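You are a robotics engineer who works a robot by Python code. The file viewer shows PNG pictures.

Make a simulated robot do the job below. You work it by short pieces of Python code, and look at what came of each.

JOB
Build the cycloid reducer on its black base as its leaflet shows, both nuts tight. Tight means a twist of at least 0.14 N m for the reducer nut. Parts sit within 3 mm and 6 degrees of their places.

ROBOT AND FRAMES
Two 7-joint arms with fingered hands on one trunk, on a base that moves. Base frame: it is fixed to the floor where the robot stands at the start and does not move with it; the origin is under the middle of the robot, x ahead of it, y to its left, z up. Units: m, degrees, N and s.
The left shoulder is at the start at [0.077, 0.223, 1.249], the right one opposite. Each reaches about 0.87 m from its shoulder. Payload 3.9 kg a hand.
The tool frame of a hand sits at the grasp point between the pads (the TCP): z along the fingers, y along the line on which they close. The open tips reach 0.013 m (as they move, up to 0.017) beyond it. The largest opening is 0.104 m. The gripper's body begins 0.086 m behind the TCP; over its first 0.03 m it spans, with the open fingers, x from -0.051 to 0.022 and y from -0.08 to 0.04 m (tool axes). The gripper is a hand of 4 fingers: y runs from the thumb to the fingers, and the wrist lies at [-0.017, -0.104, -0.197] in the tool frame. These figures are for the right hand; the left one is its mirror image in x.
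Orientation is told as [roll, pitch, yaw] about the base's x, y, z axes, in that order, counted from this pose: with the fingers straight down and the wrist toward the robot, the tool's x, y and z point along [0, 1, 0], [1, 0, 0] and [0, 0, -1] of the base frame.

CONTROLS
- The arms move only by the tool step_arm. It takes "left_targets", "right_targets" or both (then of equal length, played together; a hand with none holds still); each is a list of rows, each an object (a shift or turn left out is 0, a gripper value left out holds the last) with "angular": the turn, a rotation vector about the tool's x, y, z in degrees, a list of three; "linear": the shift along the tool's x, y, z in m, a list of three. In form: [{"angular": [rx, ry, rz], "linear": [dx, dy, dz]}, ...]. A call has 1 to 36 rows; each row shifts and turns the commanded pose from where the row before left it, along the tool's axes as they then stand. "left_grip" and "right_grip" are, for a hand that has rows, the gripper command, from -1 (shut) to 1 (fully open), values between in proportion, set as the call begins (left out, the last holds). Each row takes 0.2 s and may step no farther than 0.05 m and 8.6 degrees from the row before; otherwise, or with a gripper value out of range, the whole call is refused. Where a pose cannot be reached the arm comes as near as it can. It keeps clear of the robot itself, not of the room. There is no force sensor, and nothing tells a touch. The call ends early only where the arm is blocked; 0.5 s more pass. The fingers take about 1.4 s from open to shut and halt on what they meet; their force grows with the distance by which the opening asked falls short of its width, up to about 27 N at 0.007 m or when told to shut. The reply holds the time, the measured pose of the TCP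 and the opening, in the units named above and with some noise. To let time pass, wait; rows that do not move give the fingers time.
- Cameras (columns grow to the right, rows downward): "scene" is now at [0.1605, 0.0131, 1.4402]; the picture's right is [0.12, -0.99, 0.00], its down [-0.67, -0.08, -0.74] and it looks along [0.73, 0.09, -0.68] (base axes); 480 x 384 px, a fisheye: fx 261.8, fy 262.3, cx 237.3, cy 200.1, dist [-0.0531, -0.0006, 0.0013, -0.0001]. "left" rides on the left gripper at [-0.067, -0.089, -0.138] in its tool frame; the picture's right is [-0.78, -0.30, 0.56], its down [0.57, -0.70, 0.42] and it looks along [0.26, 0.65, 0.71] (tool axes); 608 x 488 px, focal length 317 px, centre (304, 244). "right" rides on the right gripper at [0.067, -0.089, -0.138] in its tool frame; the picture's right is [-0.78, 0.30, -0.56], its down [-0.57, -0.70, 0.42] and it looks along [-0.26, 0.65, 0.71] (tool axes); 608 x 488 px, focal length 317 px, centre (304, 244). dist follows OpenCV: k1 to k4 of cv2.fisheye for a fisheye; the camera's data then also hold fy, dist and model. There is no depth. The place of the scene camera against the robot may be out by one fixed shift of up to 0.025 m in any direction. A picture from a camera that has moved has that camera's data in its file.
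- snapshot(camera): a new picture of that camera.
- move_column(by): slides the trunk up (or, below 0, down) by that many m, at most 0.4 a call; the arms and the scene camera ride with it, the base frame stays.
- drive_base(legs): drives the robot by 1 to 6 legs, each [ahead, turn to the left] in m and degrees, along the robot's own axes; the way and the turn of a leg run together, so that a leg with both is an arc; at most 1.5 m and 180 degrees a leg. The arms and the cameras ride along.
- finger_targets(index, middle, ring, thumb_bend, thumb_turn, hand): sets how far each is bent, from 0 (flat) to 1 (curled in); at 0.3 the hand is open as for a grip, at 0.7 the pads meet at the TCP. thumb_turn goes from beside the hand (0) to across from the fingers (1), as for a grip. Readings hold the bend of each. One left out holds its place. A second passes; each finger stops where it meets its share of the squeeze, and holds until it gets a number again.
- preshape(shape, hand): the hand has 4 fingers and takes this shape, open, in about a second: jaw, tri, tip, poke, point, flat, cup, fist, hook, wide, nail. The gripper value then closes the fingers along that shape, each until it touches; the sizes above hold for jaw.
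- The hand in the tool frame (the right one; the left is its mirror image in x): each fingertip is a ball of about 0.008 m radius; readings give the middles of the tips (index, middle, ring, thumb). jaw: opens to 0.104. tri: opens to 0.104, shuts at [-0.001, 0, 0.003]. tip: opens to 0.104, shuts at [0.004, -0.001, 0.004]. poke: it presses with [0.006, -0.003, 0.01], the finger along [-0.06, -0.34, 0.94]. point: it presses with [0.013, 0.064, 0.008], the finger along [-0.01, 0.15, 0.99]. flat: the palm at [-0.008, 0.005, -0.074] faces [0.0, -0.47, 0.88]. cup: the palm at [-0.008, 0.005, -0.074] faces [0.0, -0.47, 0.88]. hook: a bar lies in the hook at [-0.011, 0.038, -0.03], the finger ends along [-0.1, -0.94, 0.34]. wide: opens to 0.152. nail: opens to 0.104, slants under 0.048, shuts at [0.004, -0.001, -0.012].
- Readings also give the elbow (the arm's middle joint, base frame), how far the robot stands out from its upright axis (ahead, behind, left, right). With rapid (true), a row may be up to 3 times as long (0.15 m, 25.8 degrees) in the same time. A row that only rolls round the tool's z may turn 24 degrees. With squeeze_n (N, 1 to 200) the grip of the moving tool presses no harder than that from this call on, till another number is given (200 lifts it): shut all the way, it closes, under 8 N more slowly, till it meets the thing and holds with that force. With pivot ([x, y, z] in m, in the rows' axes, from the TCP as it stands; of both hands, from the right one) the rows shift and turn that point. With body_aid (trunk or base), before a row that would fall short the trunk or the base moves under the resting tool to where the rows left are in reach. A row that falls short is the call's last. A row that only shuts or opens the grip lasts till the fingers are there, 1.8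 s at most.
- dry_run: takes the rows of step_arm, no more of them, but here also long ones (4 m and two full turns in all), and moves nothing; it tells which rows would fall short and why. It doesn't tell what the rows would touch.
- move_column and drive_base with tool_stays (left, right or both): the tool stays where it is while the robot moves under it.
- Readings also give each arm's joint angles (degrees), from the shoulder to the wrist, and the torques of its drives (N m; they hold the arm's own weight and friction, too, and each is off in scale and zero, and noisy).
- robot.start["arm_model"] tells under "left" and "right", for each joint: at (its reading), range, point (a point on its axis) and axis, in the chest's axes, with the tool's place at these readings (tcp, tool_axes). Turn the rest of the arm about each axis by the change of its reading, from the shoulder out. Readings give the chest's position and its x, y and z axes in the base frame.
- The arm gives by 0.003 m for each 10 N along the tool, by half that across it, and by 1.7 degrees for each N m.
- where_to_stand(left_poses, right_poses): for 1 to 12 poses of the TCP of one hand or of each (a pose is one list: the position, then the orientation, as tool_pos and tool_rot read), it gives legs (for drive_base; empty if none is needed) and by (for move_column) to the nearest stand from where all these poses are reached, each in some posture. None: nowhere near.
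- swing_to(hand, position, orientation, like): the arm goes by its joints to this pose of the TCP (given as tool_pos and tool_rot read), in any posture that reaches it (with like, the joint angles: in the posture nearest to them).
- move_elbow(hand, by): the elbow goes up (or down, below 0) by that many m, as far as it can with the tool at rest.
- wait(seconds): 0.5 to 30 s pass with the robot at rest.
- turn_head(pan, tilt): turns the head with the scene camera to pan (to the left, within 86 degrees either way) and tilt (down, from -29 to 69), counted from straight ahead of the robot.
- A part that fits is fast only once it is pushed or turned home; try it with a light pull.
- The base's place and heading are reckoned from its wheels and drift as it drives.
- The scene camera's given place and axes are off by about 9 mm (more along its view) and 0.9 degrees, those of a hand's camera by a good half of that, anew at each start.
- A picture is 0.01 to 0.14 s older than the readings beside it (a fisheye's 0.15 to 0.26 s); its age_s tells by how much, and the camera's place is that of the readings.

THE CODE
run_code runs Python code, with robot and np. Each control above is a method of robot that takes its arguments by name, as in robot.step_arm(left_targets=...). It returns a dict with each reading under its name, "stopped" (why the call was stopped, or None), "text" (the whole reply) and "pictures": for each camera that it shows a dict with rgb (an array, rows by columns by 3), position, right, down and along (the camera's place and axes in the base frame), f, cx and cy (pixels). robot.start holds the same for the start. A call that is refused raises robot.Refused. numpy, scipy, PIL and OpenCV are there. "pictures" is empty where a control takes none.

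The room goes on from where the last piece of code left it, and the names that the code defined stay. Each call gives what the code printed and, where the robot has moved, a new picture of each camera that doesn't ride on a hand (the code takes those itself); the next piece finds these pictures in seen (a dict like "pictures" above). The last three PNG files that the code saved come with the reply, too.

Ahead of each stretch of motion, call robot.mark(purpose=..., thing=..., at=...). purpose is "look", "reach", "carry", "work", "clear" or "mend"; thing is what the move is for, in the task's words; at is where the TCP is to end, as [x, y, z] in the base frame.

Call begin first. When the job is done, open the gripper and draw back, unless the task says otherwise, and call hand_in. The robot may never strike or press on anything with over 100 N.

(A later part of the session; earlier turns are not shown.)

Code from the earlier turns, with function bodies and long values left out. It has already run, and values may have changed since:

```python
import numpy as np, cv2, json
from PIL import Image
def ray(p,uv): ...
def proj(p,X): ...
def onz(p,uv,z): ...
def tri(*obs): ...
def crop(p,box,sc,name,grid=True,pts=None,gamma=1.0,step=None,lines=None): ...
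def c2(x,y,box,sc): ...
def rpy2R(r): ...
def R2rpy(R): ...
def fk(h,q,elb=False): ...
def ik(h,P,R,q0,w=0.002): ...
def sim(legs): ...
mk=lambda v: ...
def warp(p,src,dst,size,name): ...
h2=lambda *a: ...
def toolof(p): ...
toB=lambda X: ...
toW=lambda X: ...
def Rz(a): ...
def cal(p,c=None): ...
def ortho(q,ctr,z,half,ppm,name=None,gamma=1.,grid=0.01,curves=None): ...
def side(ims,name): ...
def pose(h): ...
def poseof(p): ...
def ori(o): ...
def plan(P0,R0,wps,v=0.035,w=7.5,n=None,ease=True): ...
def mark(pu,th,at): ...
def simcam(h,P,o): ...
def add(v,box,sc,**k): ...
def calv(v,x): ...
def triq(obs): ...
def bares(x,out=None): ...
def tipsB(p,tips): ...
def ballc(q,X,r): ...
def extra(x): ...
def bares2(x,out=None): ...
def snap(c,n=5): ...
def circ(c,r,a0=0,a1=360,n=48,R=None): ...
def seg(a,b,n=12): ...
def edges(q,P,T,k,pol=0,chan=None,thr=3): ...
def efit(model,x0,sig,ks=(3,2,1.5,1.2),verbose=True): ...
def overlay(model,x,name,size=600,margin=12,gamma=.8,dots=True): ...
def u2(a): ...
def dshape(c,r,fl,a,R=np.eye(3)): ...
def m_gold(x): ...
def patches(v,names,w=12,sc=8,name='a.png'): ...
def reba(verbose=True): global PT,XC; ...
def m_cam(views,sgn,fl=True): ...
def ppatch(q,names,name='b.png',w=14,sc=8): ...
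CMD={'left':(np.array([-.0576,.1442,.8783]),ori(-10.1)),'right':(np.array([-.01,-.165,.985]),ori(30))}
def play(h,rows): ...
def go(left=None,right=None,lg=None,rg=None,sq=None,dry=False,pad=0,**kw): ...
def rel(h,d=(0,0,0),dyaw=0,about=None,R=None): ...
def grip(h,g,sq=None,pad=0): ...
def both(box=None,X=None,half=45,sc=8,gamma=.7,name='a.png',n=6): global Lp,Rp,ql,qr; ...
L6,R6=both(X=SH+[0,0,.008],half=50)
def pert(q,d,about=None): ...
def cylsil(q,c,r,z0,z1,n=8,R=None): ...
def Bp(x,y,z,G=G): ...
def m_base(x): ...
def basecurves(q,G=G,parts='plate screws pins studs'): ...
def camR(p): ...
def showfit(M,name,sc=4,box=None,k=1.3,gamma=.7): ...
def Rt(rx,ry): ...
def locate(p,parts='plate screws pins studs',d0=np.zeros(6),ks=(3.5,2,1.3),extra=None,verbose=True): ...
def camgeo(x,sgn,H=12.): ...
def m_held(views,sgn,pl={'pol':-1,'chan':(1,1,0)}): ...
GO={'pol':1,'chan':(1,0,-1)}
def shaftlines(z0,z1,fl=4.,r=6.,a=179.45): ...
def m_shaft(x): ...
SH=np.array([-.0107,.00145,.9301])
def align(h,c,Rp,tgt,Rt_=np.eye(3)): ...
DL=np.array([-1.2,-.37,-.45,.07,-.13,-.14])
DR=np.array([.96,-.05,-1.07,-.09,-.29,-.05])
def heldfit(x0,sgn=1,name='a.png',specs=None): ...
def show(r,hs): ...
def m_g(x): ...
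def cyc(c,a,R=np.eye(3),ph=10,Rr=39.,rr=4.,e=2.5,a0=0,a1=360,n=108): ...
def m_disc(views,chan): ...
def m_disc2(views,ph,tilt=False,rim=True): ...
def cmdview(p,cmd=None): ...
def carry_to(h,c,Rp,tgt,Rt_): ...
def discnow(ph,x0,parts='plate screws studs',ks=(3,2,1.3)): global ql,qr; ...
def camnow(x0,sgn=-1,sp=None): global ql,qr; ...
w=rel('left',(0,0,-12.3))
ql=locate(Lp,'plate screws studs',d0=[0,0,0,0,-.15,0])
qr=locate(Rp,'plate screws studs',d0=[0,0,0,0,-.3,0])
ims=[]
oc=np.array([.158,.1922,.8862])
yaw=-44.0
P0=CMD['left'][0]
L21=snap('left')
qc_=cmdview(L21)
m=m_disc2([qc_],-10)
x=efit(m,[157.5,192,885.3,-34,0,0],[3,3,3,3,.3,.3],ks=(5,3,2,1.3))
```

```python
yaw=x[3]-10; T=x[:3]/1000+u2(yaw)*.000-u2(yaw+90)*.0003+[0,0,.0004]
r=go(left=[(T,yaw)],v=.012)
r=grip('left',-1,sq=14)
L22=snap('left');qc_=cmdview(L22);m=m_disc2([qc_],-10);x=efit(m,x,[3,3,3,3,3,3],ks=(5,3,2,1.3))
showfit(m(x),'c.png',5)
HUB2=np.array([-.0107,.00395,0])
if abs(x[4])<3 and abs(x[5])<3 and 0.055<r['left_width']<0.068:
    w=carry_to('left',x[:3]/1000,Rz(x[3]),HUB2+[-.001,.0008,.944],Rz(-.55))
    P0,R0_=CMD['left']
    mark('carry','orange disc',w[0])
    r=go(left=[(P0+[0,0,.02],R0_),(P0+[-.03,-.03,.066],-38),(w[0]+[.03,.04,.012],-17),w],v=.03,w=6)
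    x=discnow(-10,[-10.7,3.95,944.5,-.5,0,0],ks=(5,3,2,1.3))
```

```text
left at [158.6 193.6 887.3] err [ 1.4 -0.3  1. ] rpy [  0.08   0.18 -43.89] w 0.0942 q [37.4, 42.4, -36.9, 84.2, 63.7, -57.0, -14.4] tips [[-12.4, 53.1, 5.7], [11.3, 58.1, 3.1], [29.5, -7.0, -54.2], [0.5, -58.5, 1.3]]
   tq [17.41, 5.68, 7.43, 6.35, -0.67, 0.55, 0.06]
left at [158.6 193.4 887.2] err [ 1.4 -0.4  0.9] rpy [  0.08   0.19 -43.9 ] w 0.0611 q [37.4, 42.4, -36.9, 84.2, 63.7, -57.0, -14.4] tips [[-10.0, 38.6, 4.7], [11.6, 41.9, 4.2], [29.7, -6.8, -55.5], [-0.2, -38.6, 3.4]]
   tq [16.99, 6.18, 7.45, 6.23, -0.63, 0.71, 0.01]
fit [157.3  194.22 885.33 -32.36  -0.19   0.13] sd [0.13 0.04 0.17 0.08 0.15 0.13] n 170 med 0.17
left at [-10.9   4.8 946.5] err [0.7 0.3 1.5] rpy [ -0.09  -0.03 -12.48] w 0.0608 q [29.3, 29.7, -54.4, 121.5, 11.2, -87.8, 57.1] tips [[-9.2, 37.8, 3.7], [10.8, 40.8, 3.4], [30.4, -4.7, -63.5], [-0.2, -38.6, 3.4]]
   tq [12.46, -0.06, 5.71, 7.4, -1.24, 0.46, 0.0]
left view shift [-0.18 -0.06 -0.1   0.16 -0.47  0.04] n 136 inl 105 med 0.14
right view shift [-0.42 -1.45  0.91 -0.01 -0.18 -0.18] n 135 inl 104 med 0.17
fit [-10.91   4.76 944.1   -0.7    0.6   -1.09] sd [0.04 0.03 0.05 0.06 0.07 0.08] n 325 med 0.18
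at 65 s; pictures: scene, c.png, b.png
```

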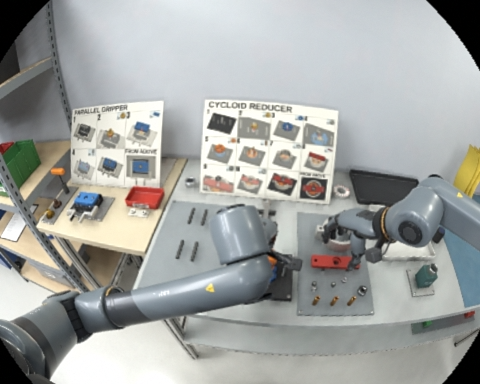

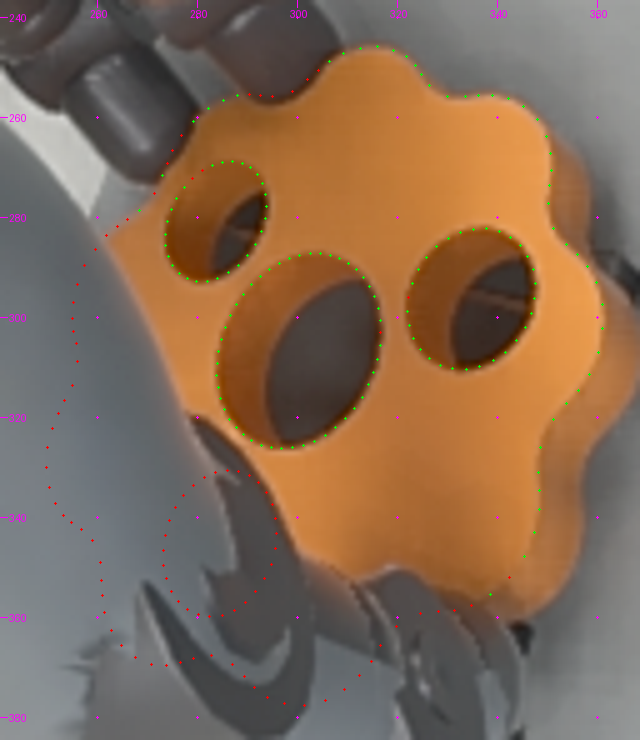

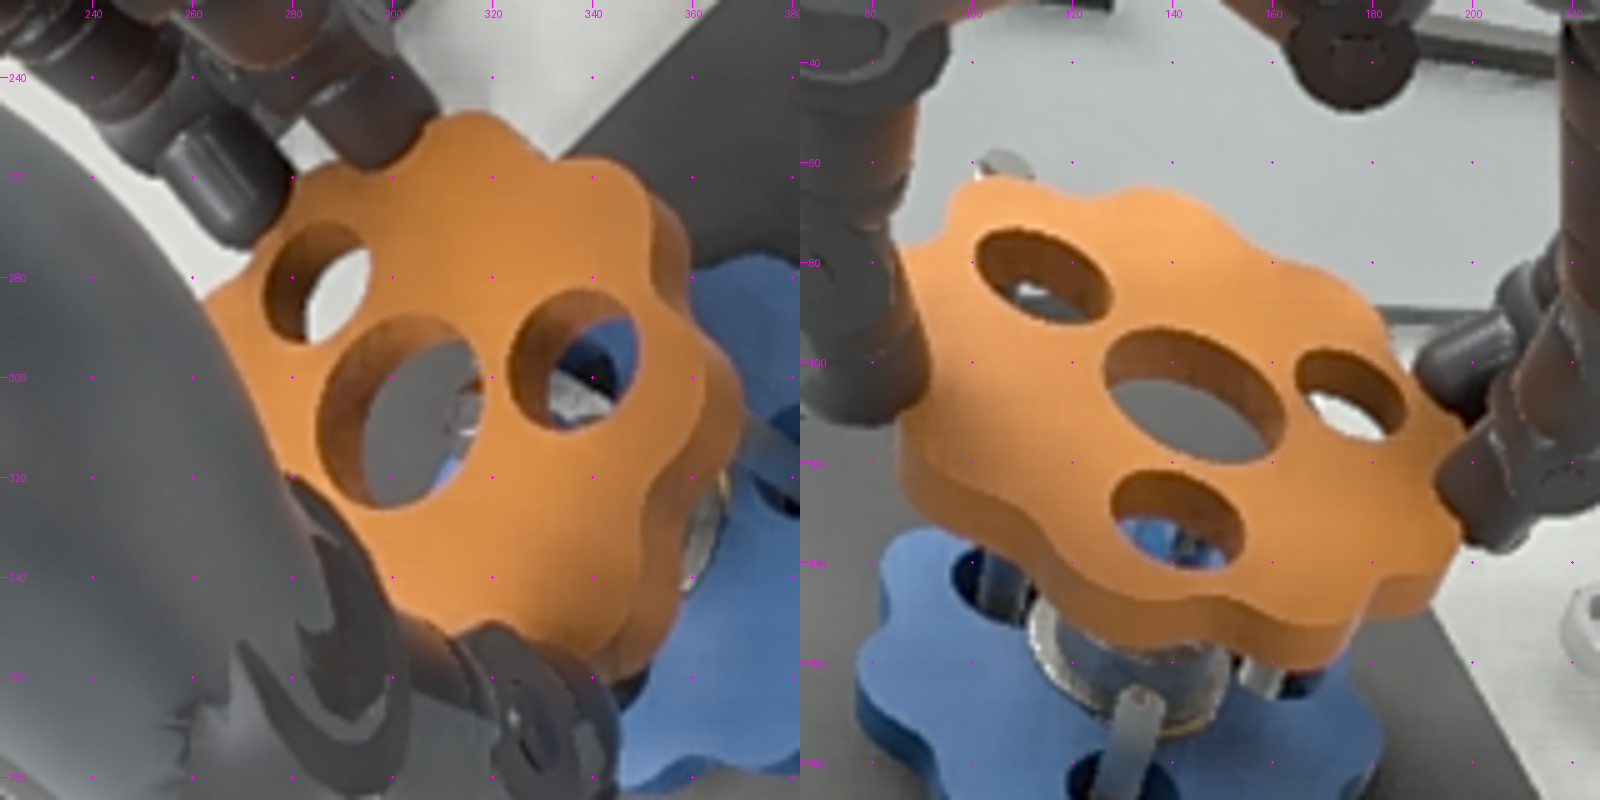

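```python
w=carry_to('left',x[:3]/1000,Rt(x[4],x[5])@Rz(x[3]),HUB2+[-.0006,0,.941],Rz(-.55))
w2=(w[0]-[0,0,.0285],w[1]);mark('carry','orange disc',w2[0])
r=go(left=[w,w2],v=.008)
x=discnow(-10,[-10.7,3.95,912.5,-.5,0,0],ks=(4,3,2,1.3))
```

```text
left at [-11.7   3.7 914. ] err [0.3 0.1 0.6] rpy [ -0.48   0.88 -11.82] w 0.0608 q [27.4, 29.3, -56.2, 118.1, 9.3, -84.1, 57.9] tips [[-9.2, 37.8, 3.7], [10.8, 40.8, 3.4], [30.4, -4.7, -63.5], [-0.2, -38.6, 3.4]]
   tq [12.2, -0.66, 5.13, 7.85, -1.37, 0.47, 0.06]
left view shift [-0.1  -0.05  0.83  0.18 -0.45 -0.19] n 131 inl 107 med 0.15
right view shift [-0.33 -1.25  0.87 -0.01 -0.21 -0.18] n 154 inl 115 med 0.16
fit [-11.44   3.81 912.52  -0.26   0.63  -0.14] sd [0.03 0.03 0.05 0.05 0.07 0.07] n 377 med 0.17
at 67 s; pictures: scene, b.png
```

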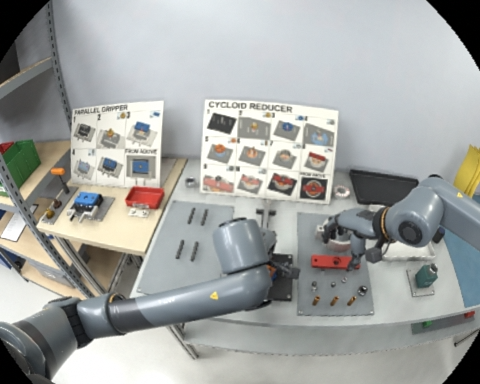

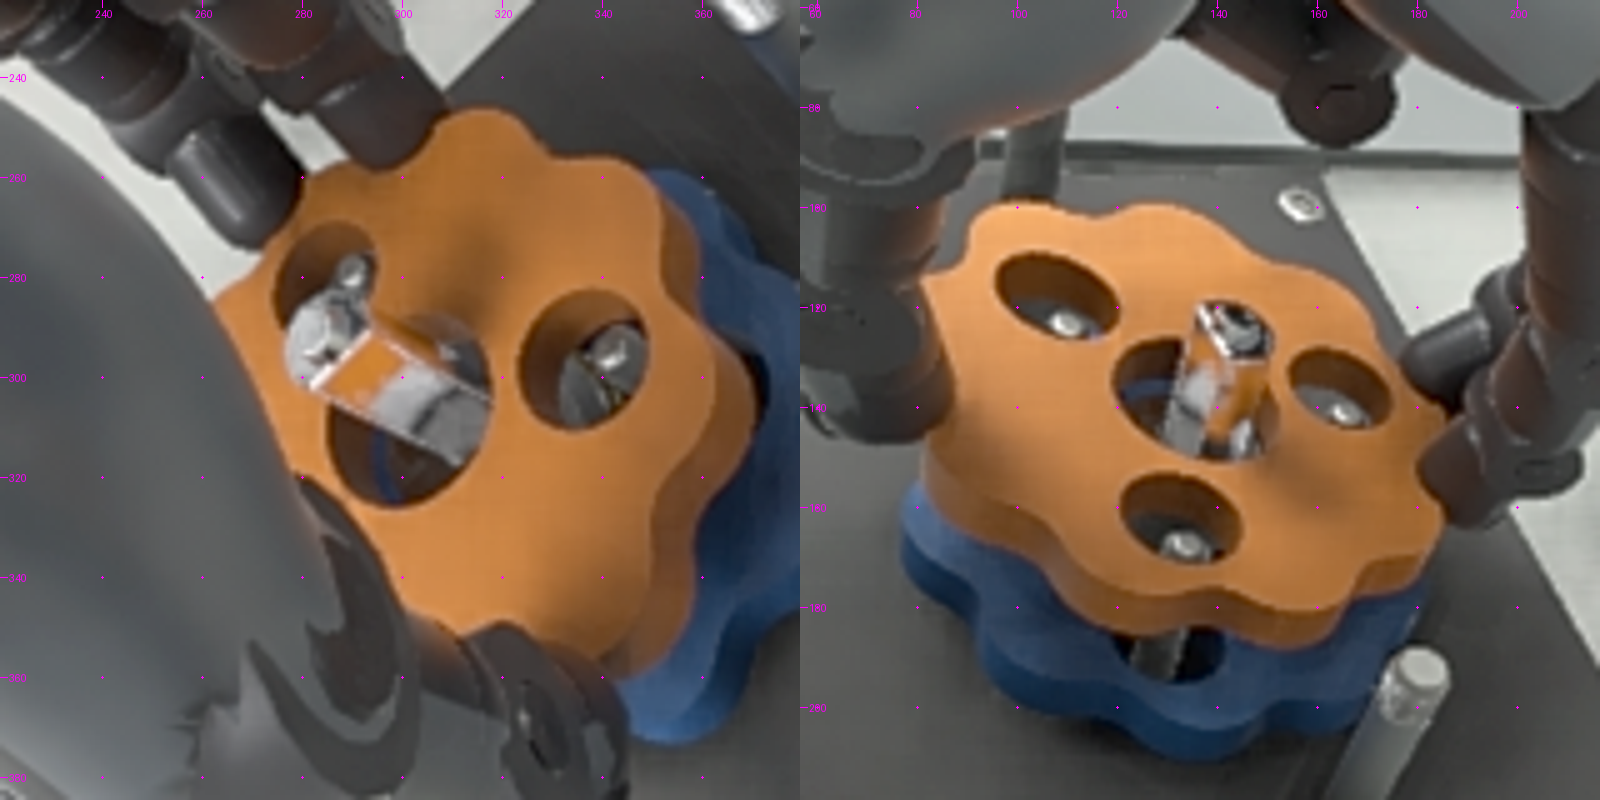

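```python
w=rel('left',(.7,.15,-1.5),dyaw=-.3);w2=(w[0]-[0,0,.0045],w[1]);r=go(left=[w,w2],v=.0016)
x=discnow(-10,[-10.7,3.95,906.5,-.5,0,0])
if x[2]<907.8 and abs(x[4])<1.5 and abs(x[5])<1.5:
    w=rel('left',(0,0,-(x[2]-900.4)));r=go(left=[w],n=3)
    x=discnow(-10,[-10.7,3.95,900.5,-.5,0,0])
```

```text
left at [-10.7   4.6 909. ] err [0.6 0.9 1.6] rpy [ -0.43   0.92 -12.38] w 0.0608 q [27.6, 30.0, -56.9, 117.7, 9.7, -82.8, 58.2] tips [[-9.2, 37.8, 3.7], [11.2, 42.0, 3.2], [30.4, -4.7, -63.5], [-0.2, -38.6, 3.4]]
   tq [11.52, -0.59, 5.68, 7.76, -1.38, 0.41, 0.04]
left view shift [-0.25 -0.9  -0.14  0.17 -0.38 -0.14] n 134 inl 108 med 0.16
right view shift [-0.3  -1.2   0.94  0.03 -0.2  -0.18] n 154 inl 115 med 0.16
fit [-10.54   4.06 906.66  -1.12   0.65  -0.18] sd [0.03 0.03 0.05 0.05 0.07 0.07] n 371 med 0.13
left at [-10.2   3.7 902.6] err [ 1.  -0.   1.5] rpy [ -0.51   0.88 -12.44] w 0.0607 q [27.3, 29.9, -57.3, 116.9, 9.2, -81.9, 58.3] tips [[-9.2, 37.8, 3.7], [10.2, 41.2, 4.4], [30.4, -4.7, -63.5], [-0.2, -38.6, 3.4]]
   tq [11.39, -0.6, 5.63, 7.77, -1.44, 0.44, 0.04]
left view shift [-0.17 -0.52  1.02  0.2  -0.36 -0.08] n 133 inl 107 med 0.17
right view shift [-0.36 -1.23  0.98  0.07 -0.29 -0.17] n 148 inl 114 med 0.17
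fit [ -9.98   3.54 901.43  -1.1    0.69  -0.1 ] sd [0.04 0.03 0.05 0.06 0.07 0.08] n 362 med 0.18
at 69 s; pictures: scene, b.png
```

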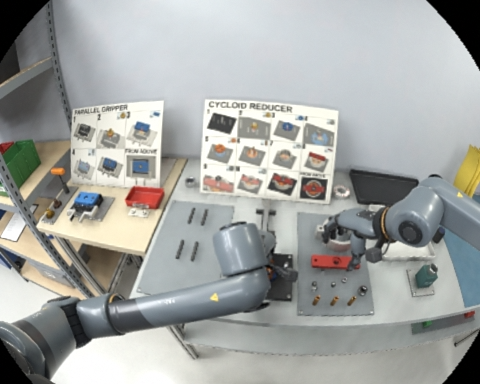

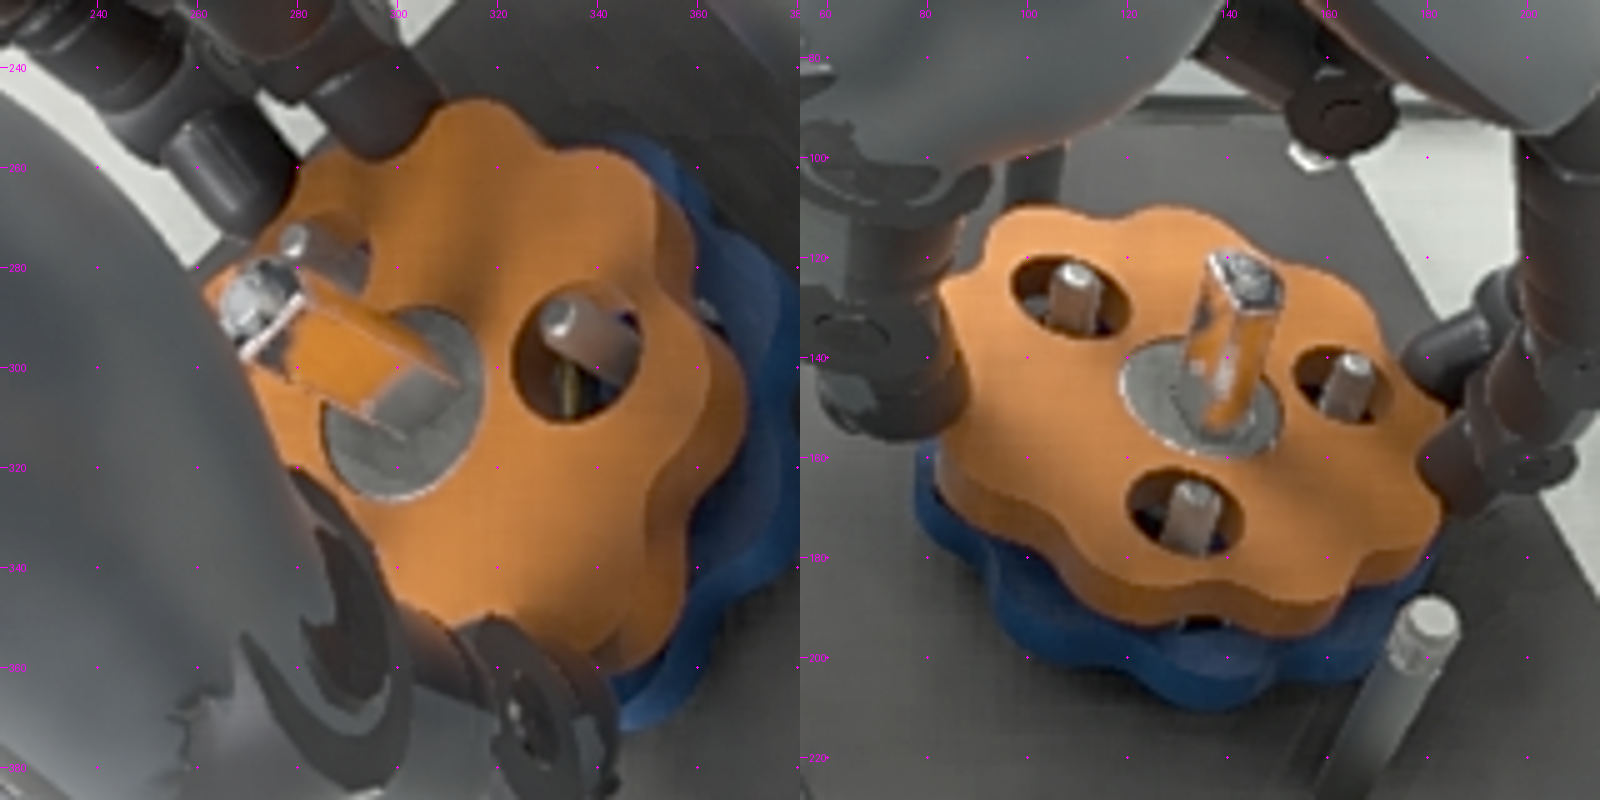

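```python
w=rel('left',(-.5,.3,-1.2),dyaw=.5);r=go(left=[w],n=2)
mark('clear','orange disc',w[0]); r=grip('left',.65)
x=discnow(-10,[-10.7,3.95,899.8,-.5,0,0])
for P,y in (((.012,.002,.915),50),((.012,.002,.915),60),((.012,.002,.915),75),((-.07,-.14,.89),40),((-.07,-.235,.89),10),((-.07,-.235,.89),30)):
    P=np.array(P);print(P,y);
    rows=plan(*CMD['right'],[(P+[0,0,.06],y),(P,y)]); print(robot.dry_run(right_targets=rows)['text'].split('\n')[0])
```

```text
left at [-11.4   3.7 902.8] err [ 0.4 -0.3  2.9] rpy [ -0.46   0.89 -11.88] w 0.0607 q [27.1, 29.8, -57.3, 117.0, 8.8, -82.2, 58.7] tips [[-9.2, 37.8, 3.7], [10.2, 41.2, 4.4], [30.4, -4.7, -63.5], [-0.2, -38.6, 3.4]]
   tq [11.89, -0.47, 5.19, 7.5, -1.31, 0.37, 0.06]
left at [-11.1   3.7 902.6] err [ 0.6 -0.3  2.7] rpy [ -0.45   0.9  -11.88] w 0.086 q [27.2, 29.8, -57.3, 116.9, 8.8, -82.2, 58.7] tips [[-11.2, 50.7, 4.4], [11.0, 51.5, 4.6], [29.8, -7.8, -55.2], [0.9, -52.2, 2.8]]
   tq [11.53, -0.1, 5.38, 7.89, -1.3, 0.36, 0.02]
left view shift [-0.08 -0.13 -0.03  0.17 -0.36 -0.15] n 143 inl 114 med 0.15
right view shift [-0.37 -1.27  0.97  0.06 -0.26 -0.16] n 154 inl 113 med 0.16
fit [-11.16   3.95 900.42  -0.68   0.26  -0.67] sd [0.03 0.03 0.05 0.05 0.07 0.07] n 384 med 0.17
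[0.012 0.002 0.915] 50
every row is in reach
[0.012 0.002 0.915] 60
right hand would fall short: row 6, 7 (row 6: joint 7 at its end (1 is at the shoulder); short by 0.009 m and 4.0 degrees; another posture of the arm reaches the last pose; with body_aid the robot looks for a place from which the rows are in reach)
[0.012 0.002 0.915] 75
right hand would fall short: row 4, 5, 6, 7 (row 4: joint 7 at its end (1 is at the shoulder); short by 0.019 m and 5.0 degrees; another posture of the arm reaches the last pose; with body_aid the robot looks for a place from which the rows are in reach)
[-0.07 -0.14  0.89] 40
every row is in reach
[-0.07  -0.235  0.89 ] 10
every row is in reach
[-0.07  -0.235  0.89 ] 30
every row is in reach
at 71 s; pictures: scene, b.png
```

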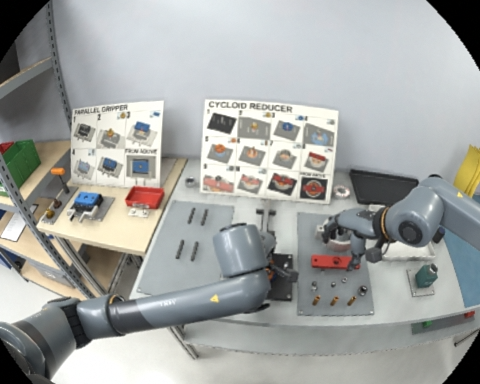

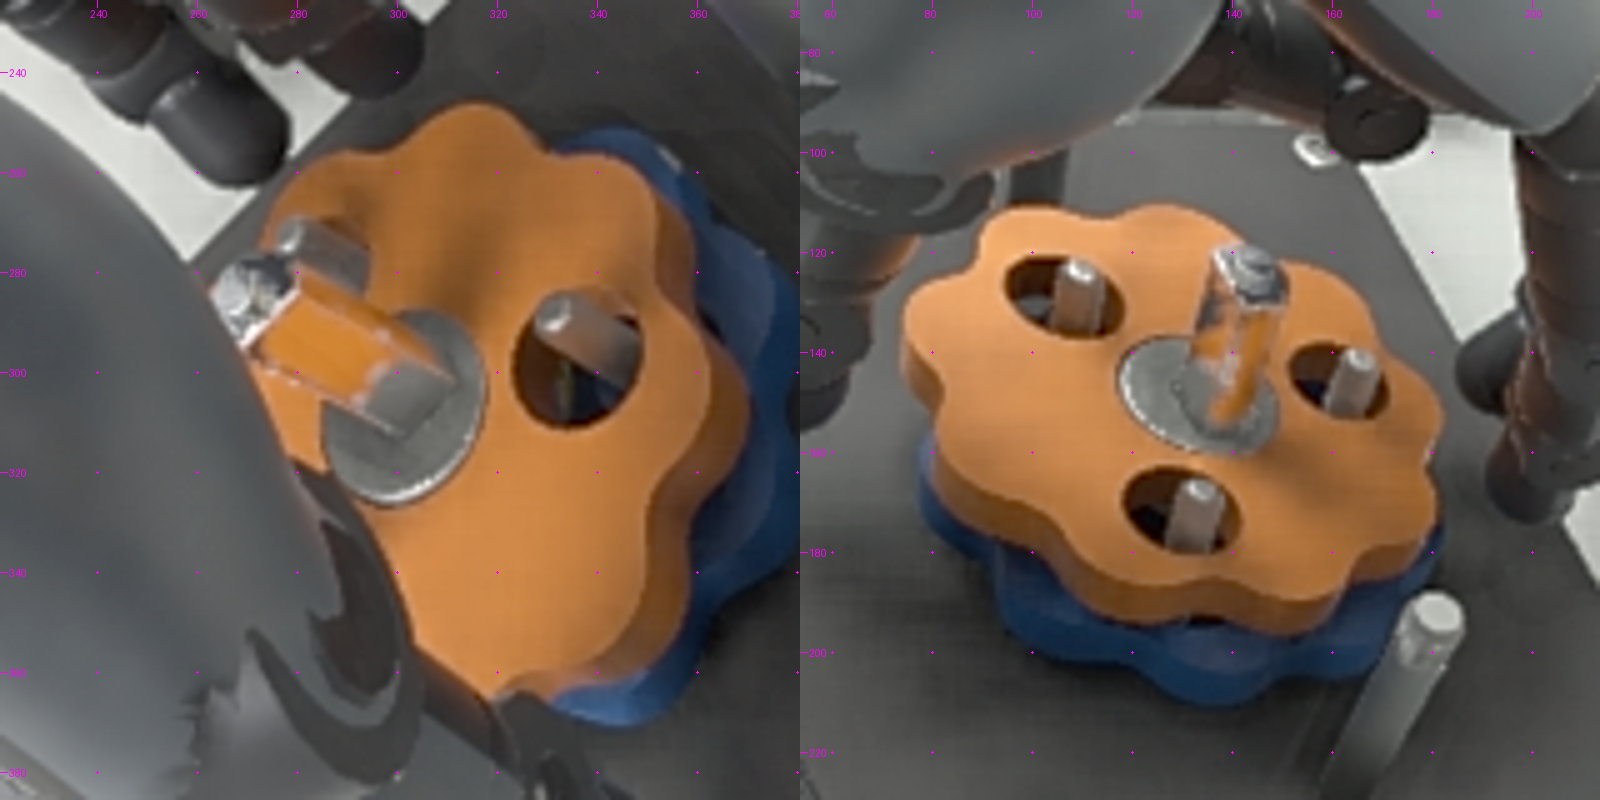

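```python
qL6=locate(L6,d0=DL);qR6=locate(R6,d0=DR)
crop(L6,(330,20,580,215),6,'a.png',gamma=.8)
crop(R6,(80,290,330,488),6,'b.png',gamma=.8)
```

```text
left view shift [-1.2  -0.37 -0.45  0.07 -0.13 -0.14] n 207 inl 162 med 0.17
right view shift [ 0.96 -0.05 -1.07 -0.09 -0.29 -0.05] n 215 inl 172 med 0.21
at 71 s; pictures: a.png, b.png
```

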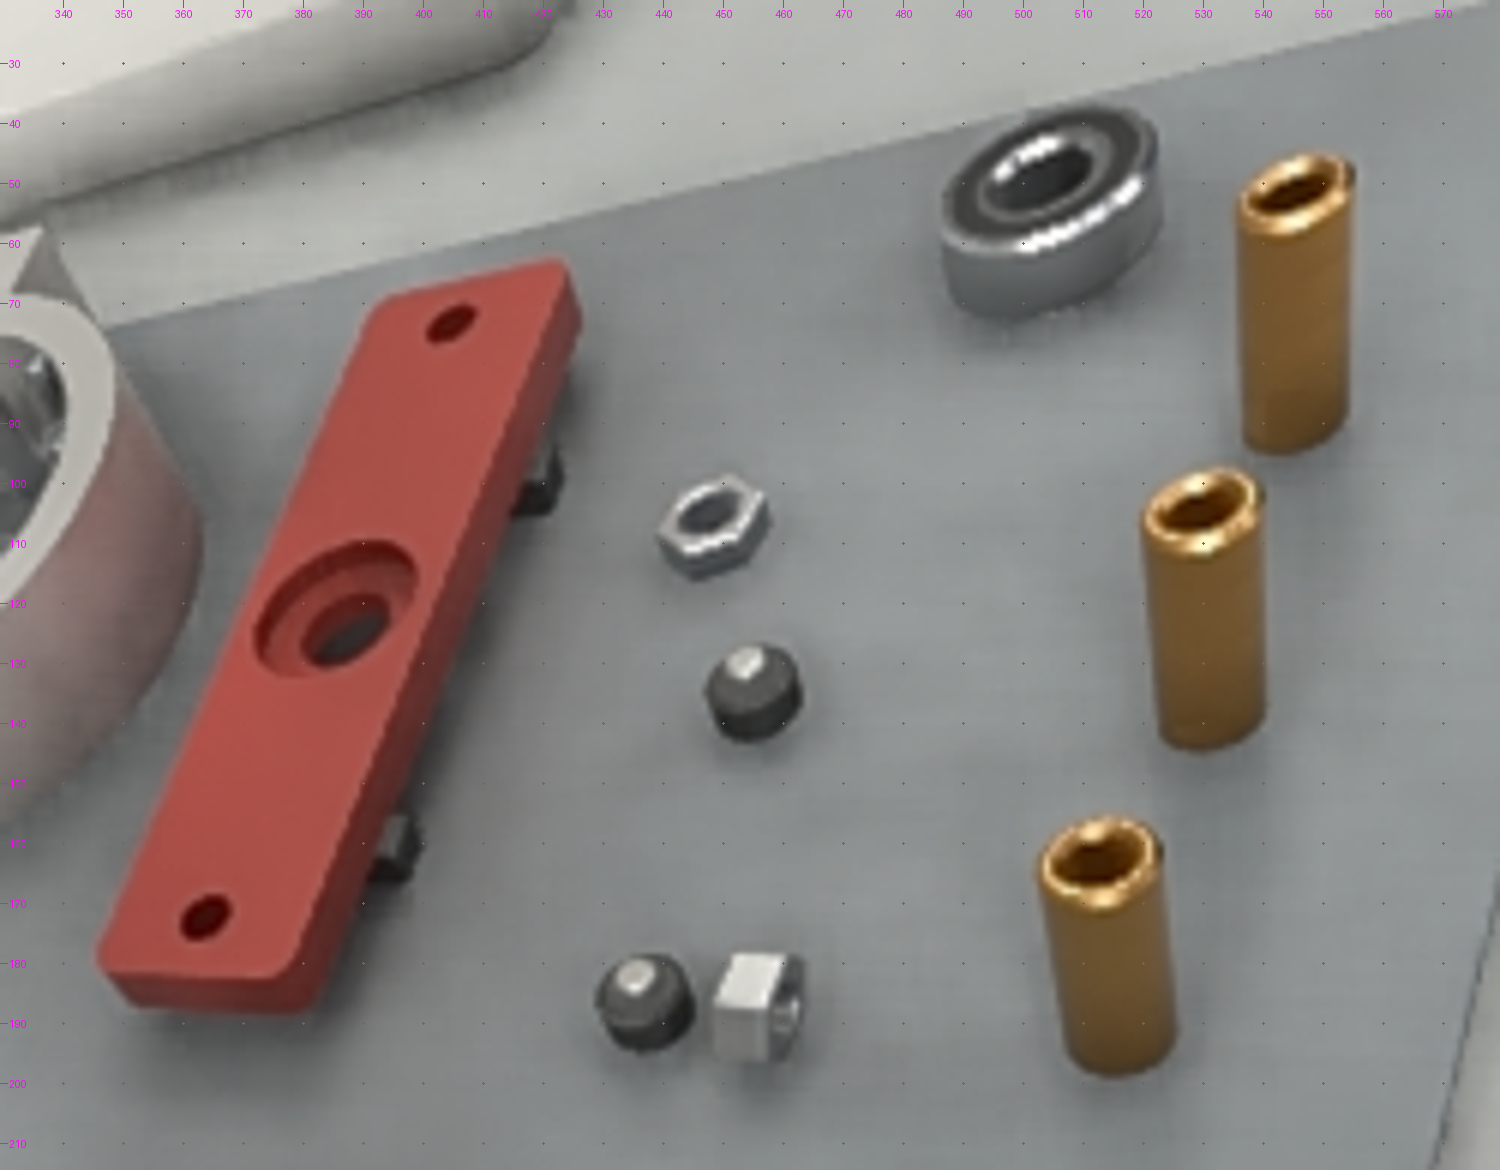

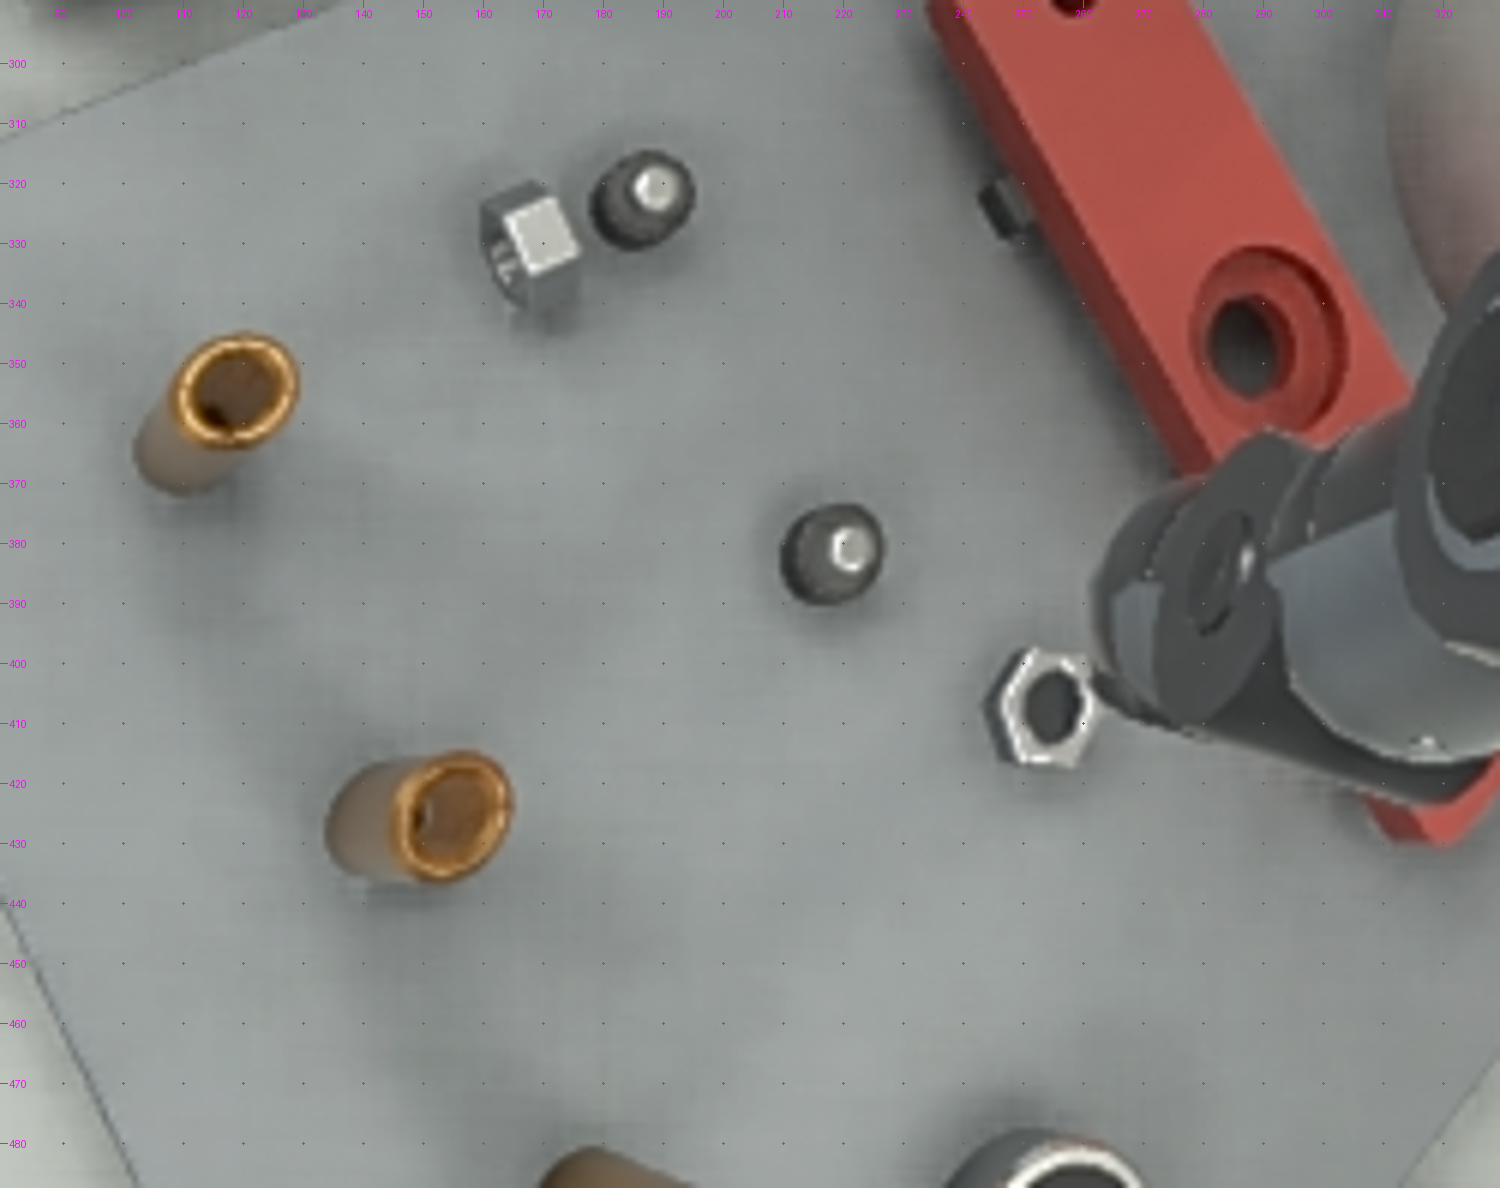

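```python
bl=(330,20);br=(80,290)
for n,a,b in (('slA',(1101,859),(235,388)),('slB',(1203,509),(453,817)),('nut1top',(751,977),(542,236)),('nut2',(712,510),(1050,707)),('peg1',(635,976),(654,187)),('peg2',(744,661),(850,548)),('br',(337,609),(1270,340))):
    X=triq([(qL6,c2(*a,bl,6)),(qR6,c2(*b,br,6))]);print(n,X*1000,(proj(qL6,X)-c2(*a,bl,6)).round(1))
print('slC',onz(qL6,c2(1296,192,bl,6),.8985)*1000,'bear',onz(qL6,c2(1047,173,bl,6),.876)*1000)
def cyl_axis(q,top,ax,r,L,t0=.08,t1=.92,n=10):
    d=q['position']-top; d=d-ax*(d@ax); D=np.linalg.norm(d); e1=d/D; e2=np.cross(ax,e1); cs=r/D; sn=np.sqrt(1-cs**2)
    a=top+r*(cs*e1+sn*e2); b=top+r*(cs*e1-sn*e2); R=np.c_[e1,e2,ax]
    return seg(a-ax*L*t0,a-ax*L*t1,n),seg(b-ax*L*t1,b-ax*L*t0,n),R
def m_sl(views):
    def m(x):
        top=x[:3]/1000;ax=Rt(x[3],x[4])[:,2];r=x[5]/1000;L=x[6]/1000;out=[]
        for q,sp in views:
            s1,s2,R=cyl_axis(q,top,ax,r,L,*sp.get('t',(.05,.95)))
            o=sp.get('o',GO); so=dict(o); 
            if 'pol' in so: so['pol']=-so['pol']
            out+=[(q,s1,o),(q,s2,o)]
            if sp.get('top',1): out+=[(q,circ(top-ax*.0003,r,*sp.get('ta',(105,255)),12,R),o)]
            if sp.get('hole',1): out+=[(q,circ(top-ax*.0003,x[7]/1000,0,360,20,R),{'pol':-1})]
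            if sp.get('bot',1): out+=[(q,circ(top-ax*L,r,-75,75,12,R),o)]
        return out
    return m
m=m_sl([(qL6,{}),(qR6,{})]);xA=efit(m,[-77,-135,898.5,0,0,5,32,3.4],[3,3,3,.01,.01,.5,3,.5],ks=(3,2,1.3))
side([showfit([k for k in m(xA) if k[0] is q],None,12) for q in(qL6,qR6)],'a.png')
```

```text
slA [ -82.4217 -132.3129  902.6009] [-0.1 -0. ]
slB [ -82.8008 -177.473   902.1784] [ 0. -0.]
nut1top [ -44.4484 -131.7906  880.636 ] [0.2 0. ]
nut2 [ -16.4498 -214.4037  875.0475] [0.3 0. ]
peg1 [ -29.5848 -132.8693  878.6802] [0.2 0. ]
peg2 [ -29.9385 -182.8902  878.7131] [0.3 0. ]
br [  32.0071 -193.9292  885.5905] [-0. -0.]
slC [ -82.4753 -226.7356  898.5   ] bear [ -47.3263 -267.5689  876.    ]
fit [ -80.   -134.21  899.99    0.      0.      3.67   35.76    2.89] sd [0.05 0.05 0.14 0.01 0.01 0.06 0.24 0.05] n 64 med 0.41
at 71 s; pictures: a.png
```

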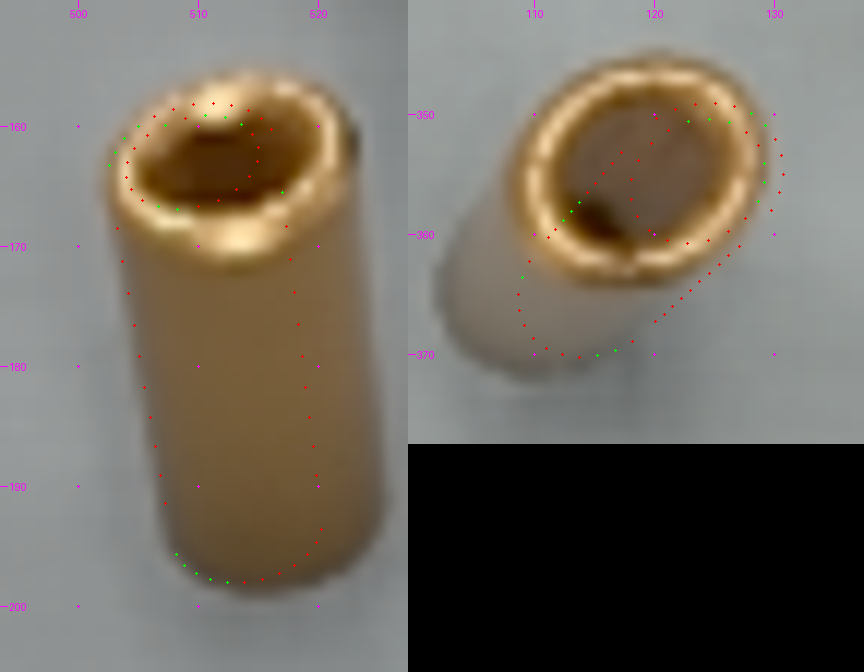

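```python
xA=efit(m,[-82.4,-132.3,902.6,0,0,5,35,3.4],[3,3,3,.01,.01,.5,3,.5],ks=(3,2,1.3))
side([showfit([k for k in m(xA) if k[0] is q],None,12) for q in(qL6,qR6)],'a.png')
for n,a,b in (('slA',(1101,859),(235,388)),('slB',(1203,509),(453,817))):
    print(n,triq([(cal(L6),c2(*a,bl,6)),(cal(R6),c2(*b,br,6))])*1000)
pts=np.array([[-.0107,.0015,.93],[-.0107,.0015,.875],[-.067,.073,.875],[-.068,-.07,.875],[.046,.073,.875],[.046,-.07,.875],[-.08,-.135,.9],[-.045,-.132,.87]])
for P,y in [((-.01,.225,.945),-35),((-.01,.225,.945),-45),((0,.22,.93),-50)]:
    s_=simcam('left',P,y);print(P,y,s_['position'],proj(s_,pts).round(0).tolist())
```

```text
fit [ -82.18 -132.6   902.63   -0.     -0.      5.07   34.05    3.83] sd [0.03 0.03 0.08 0.01 0.01 0.03 0.19 0.03] n 86 med 0.11
slA [ -82.0624 -132.2076  903.1186]
slB [ -82.4759 -177.561   902.566 ]
(-0.01, 0.225, 0.945) -35 [-0.1213  0.2212  1.083 ] [[465.0, 22.0], [479.0, 85.0], [528.0, 162.0], [600.0, -1.0], [382.0, 154.0], [444.0, 32.0], [658.0, -114.0], [586.0, -44.0]]
(-0.01, 0.225, 0.945) -45 [-0.1203  0.2406  1.083 ] [[412.0, 37.0], [431.0, 92.0], [488.0, 151.0], [520.0, 11.0], [353.0, 163.0], [393.0, 52.0], [548.0, -79.0], [501.0, -20.0]]
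(0, 0.22, 0.93) -50 [-0.1085  0.2451  1.068 ] [[392.0, 28.0], [415.0, 85.0], [480.0, 137.0], [496.0, 2.0], [340.0, 162.0], [372.0, 51.0], [515.0, -86.0], [474.0, -24.0]]
at 71 s; pictures: a.png
```

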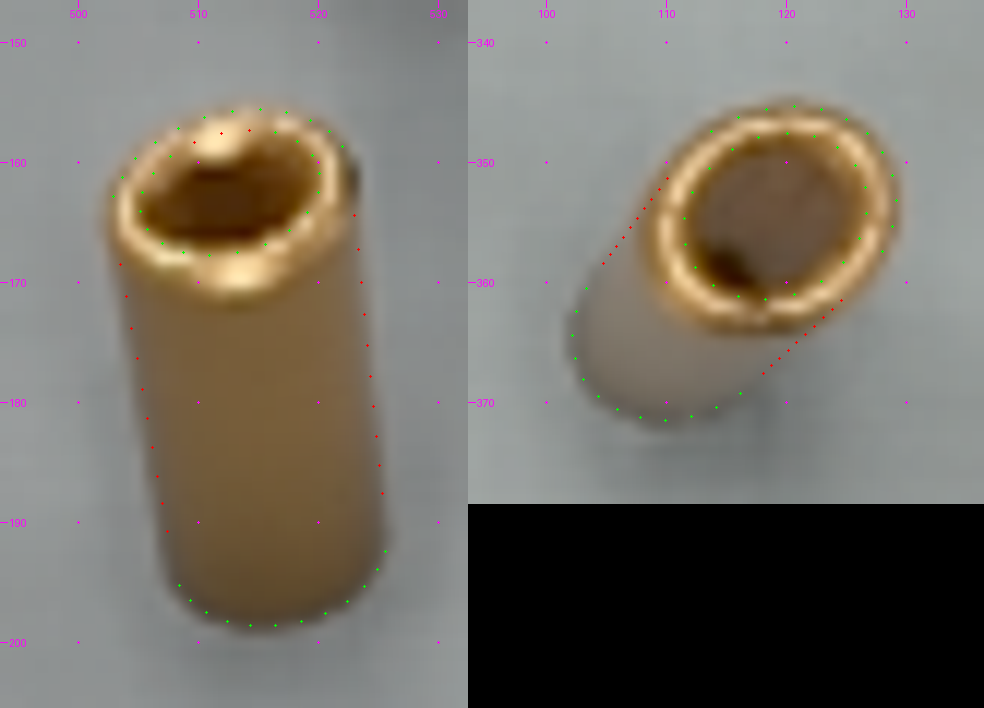

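```python
def cyl_axis(q,top,ax,r,L,t0=.08,t1=.92,n=10):
    d=q['position']-top; d=d-ax*(d@ax); D=np.linalg.norm(d); e1=d/D; e2=np.cross(ax,e1); cs=r/D; sn=np.sqrt(1-cs**2)
    a=top+r*(cs*e1+sn*e2); b=top+r*(cs*e1-sn*e2); R=np.c_[e1,e2,ax]
    return seg(a-ax*L*t1,a-ax*L*t0,n),seg(b-ax*L*t0,b-ax*L*t1,n),R
xA=efit(m,xA,[3,3,3,.01,.01,.5,3,.5],ks=(2,1.3))
for P,o in [((.02,.235,.975),[0,-15,-35]),((.01,.235,.975),[-8,-12,-35]),((.0,.24,.975),[0,-15,-42])]:
    s_=simcam('left',P,o);R=ori(o);print(P,o,s_['position'],'wrist',P+R@[.017,-.104,-.197],proj(s_,pts).round(0).tolist())
P0=CMD['left'][0]
WL=((.015,.235,.975),[0,-15,-36])
go(left=[(P0+[0,0,.03],-12),(P0+[0,.01,.062],-13),(P0+[.01,.1,.078],[0,-6,-22]),WL],dry=True);
```

```text
fit [ -82.13 -132.57  902.67   -0.     -0.      5.04   34.13    3.82] sd [0.02 0.03 0.08 0.01 0.01 0.02 0.16 0.03] n 126 med 0.16
(0.02, 0.235, 0.975) [0, -15, -35] [-0.1181  0.2499  1.0853] wrist [-0.0943  0.3358  1.1384] [[542.0, 79.0], [557.0, 137.0], [626.0, 207.0], [688.0, 56.0], [453.0, 202.0], [514.0, 95.0], [738.0, -41.0], [664.0, 24.0]]
(0.01, 0.235, 0.975) [-8, -12, -35] [-0.1132  0.2637  1.0993] wrist [-0.0808  0.3526  1.1419] [[511.0, 113.0], [517.0, 165.0], [571.0, 232.0], [624.0, 110.0], [425.0, 214.0], [483.0, 123.0], [666.0, 35.0], [607.0, 79.0]]
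(0.0, 0.24, 0.975) [0, -15, -42] [-0.1353  0.2716  1.0853] wrist [-0.1012  0.354   1.1384] [[476.0, 92.0], [496.0, 141.0], [553.0, 192.0], [589.0, 71.0], [415.0, 202.0], [459.0, 109.0], [615.0, -4.0], [570.0, 47.0]]
10 every row is in reach
left fingertips at the last pose, as now bent (base frame): [[0.759, 0.263, 0.985], [0.761, 0.285, 0.985], [0.691, 0.31, 1.027], [0.66, 0.283, 0.96]]
at 71 s; pictures: scene
```

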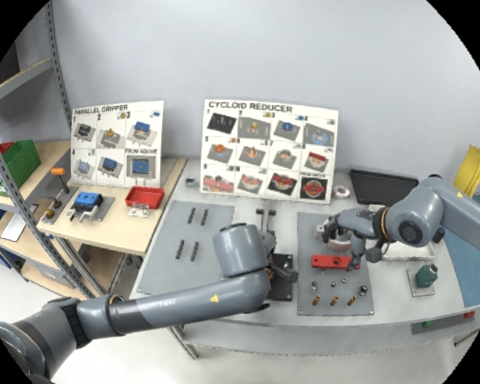

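```python
WL=((0.0,.235,.965),[-3,-12,-44])
slA=np.array([-.0821,-.1324,.9027]);yaw=30
mark('reach','brass sleeve 1',slA)
r=robot.preshape(shape='tri',hand='right')
PR=CMD['right'][0]
r=go(left=[(P0+[0,0,.03],-12),(P0+[0,.01,.062],-13),(P0+[.005,.1,.075],[-1,-5,-24]),WL],
     right=[(PR+[-.03,.008,-.008],30),(slA+[.004,-.002,.04],30),(slA+[0,0,.022],yaw)],rg=-.45)
Ra=snap('right');La=snap('left');qc_=cmdview(Ra)
u=proj(qc_,slA).astype(int)
side([crop(Ra,(u[0]-60,u[1]-50,u[0]+50,u[1]+60),7,None,pts=[proj(qc_,slA)]),Image.fromarray(La['rgb'])],'a.png')
```

```text
left at [  0.8 236.3 967.6] err [0.8 1.3 2.6] rpy [ -3.07 -11.92 -43.82] w 0.086 q [0.8, 73.0, -13.9, 126.9, 78.1, -41.7, -8.5] tips [[-11.2, 50.7, 4.4], [11.0, 51.5, 4.6], [30.6, -7.4, -53.3], [0.9, -52.2, 2.8]]
right at [ -82.9 -133.6  925.4] err [-0.8 -1.2  0.7] rpy [-0.23 -0.03 29.89] w 0.0285 q [32.8, 80.6, -49.7, 130.5, -128.5, 48.3, -142.3] tips [[9.9, 22.2, 4.1], [-11.4, 21.7, 3.1], [-29.6, -7.6, -54.3], [-0.3, -21.1, 3.0]]
   tq [9.28, 8.37, 8.06, 4.56, -0.78, 0.66, 0.09]
   tq [8.53, 5.32, 5.72, 0.22, 0.64, -0.73, -0.09]
at 75 s; pictures: scene, a.png
```

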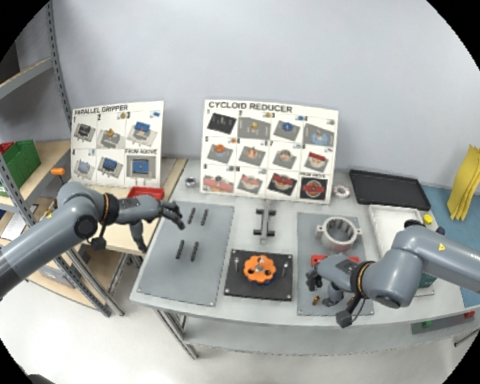

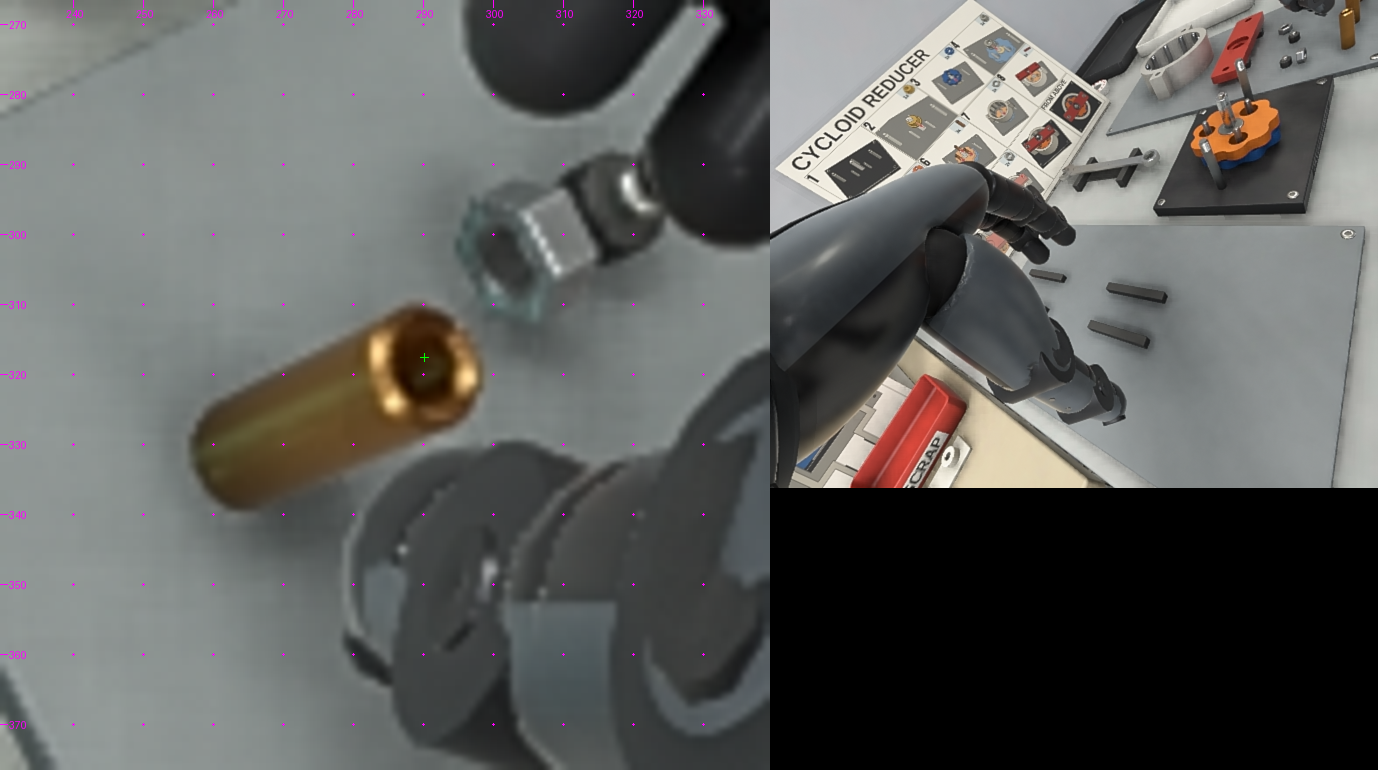

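```python
SLP=[5.04,34.1,3.8]
def sleeve_pick(p,x0,zs=.4):
    q=cmdview(p);m=m_sl([(q,{})]);x=efit(m,np.r_[x0,0,0,SLP],[3,3,zs,.01,.01,.01,.01,.3],ks=(4,2.5,1.3)); showfit(m(x),'c.png',10); return x[:3]/1000
s=sleeve_pick(Ra,[-82.5,-133,902.2])
T=s-ori(yaw)@np.array([-.0011,.0018,.0022]); print(T)
r=go(right=[(T,yaw)],v=.012)
Rb=snap('right',2)
r=grip('right',-1,sq=8)
Rc=snap('right')
side([crop(p,(255,260,355,360),8,None,gamma=.7) for p in(Rb,Rc)],'a.png')
```

```text
fit [ -81.16 -133.36  901.46   -0.     -0.      5.04   34.1     3.68] sd [0.22 0.04 0.32 0.01 0.01 0.01 0.01 0.08] n 60 med 0.18
[-0.0833 -0.1333  0.9037]
right at [ -83.2 -133.   904. ] err [0.  0.3 0.3] rpy [-0.1   0.02 30.03] w 0.0285 q [31.1, 79.0, -51.2, 128.9, -131.8, 46.8, -142.0] tips [[9.9, 22.2, 4.1], [-11.4, 21.7, 3.1], [-29.6, -7.6, -54.3], [-0.3, -21.1, 3.0]]
   tq [8.71, 5.72, 5.77, 0.94, 0.8, -0.74, -0.05]
right at [ -83.  -133.1  904.4] err [0.3 0.2 0.8] rpy [-0.12  0.01 30.03] w 0.0014 q [31.1, 79.0, -51.2, 129.0, -131.8, 46.8, -142.0] tips [[7.9, 11.0, 4.4], [-11.1, 8.0, 4.6], [-29.9, -7.0, -56.0], [-0.4, -8.4, 2.8]]
   tq [8.56, 6.5, 6.24, 0.86, 0.7, -0.55, -0.01]
at 78 s; pictures: scene, c.png, a.png
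```

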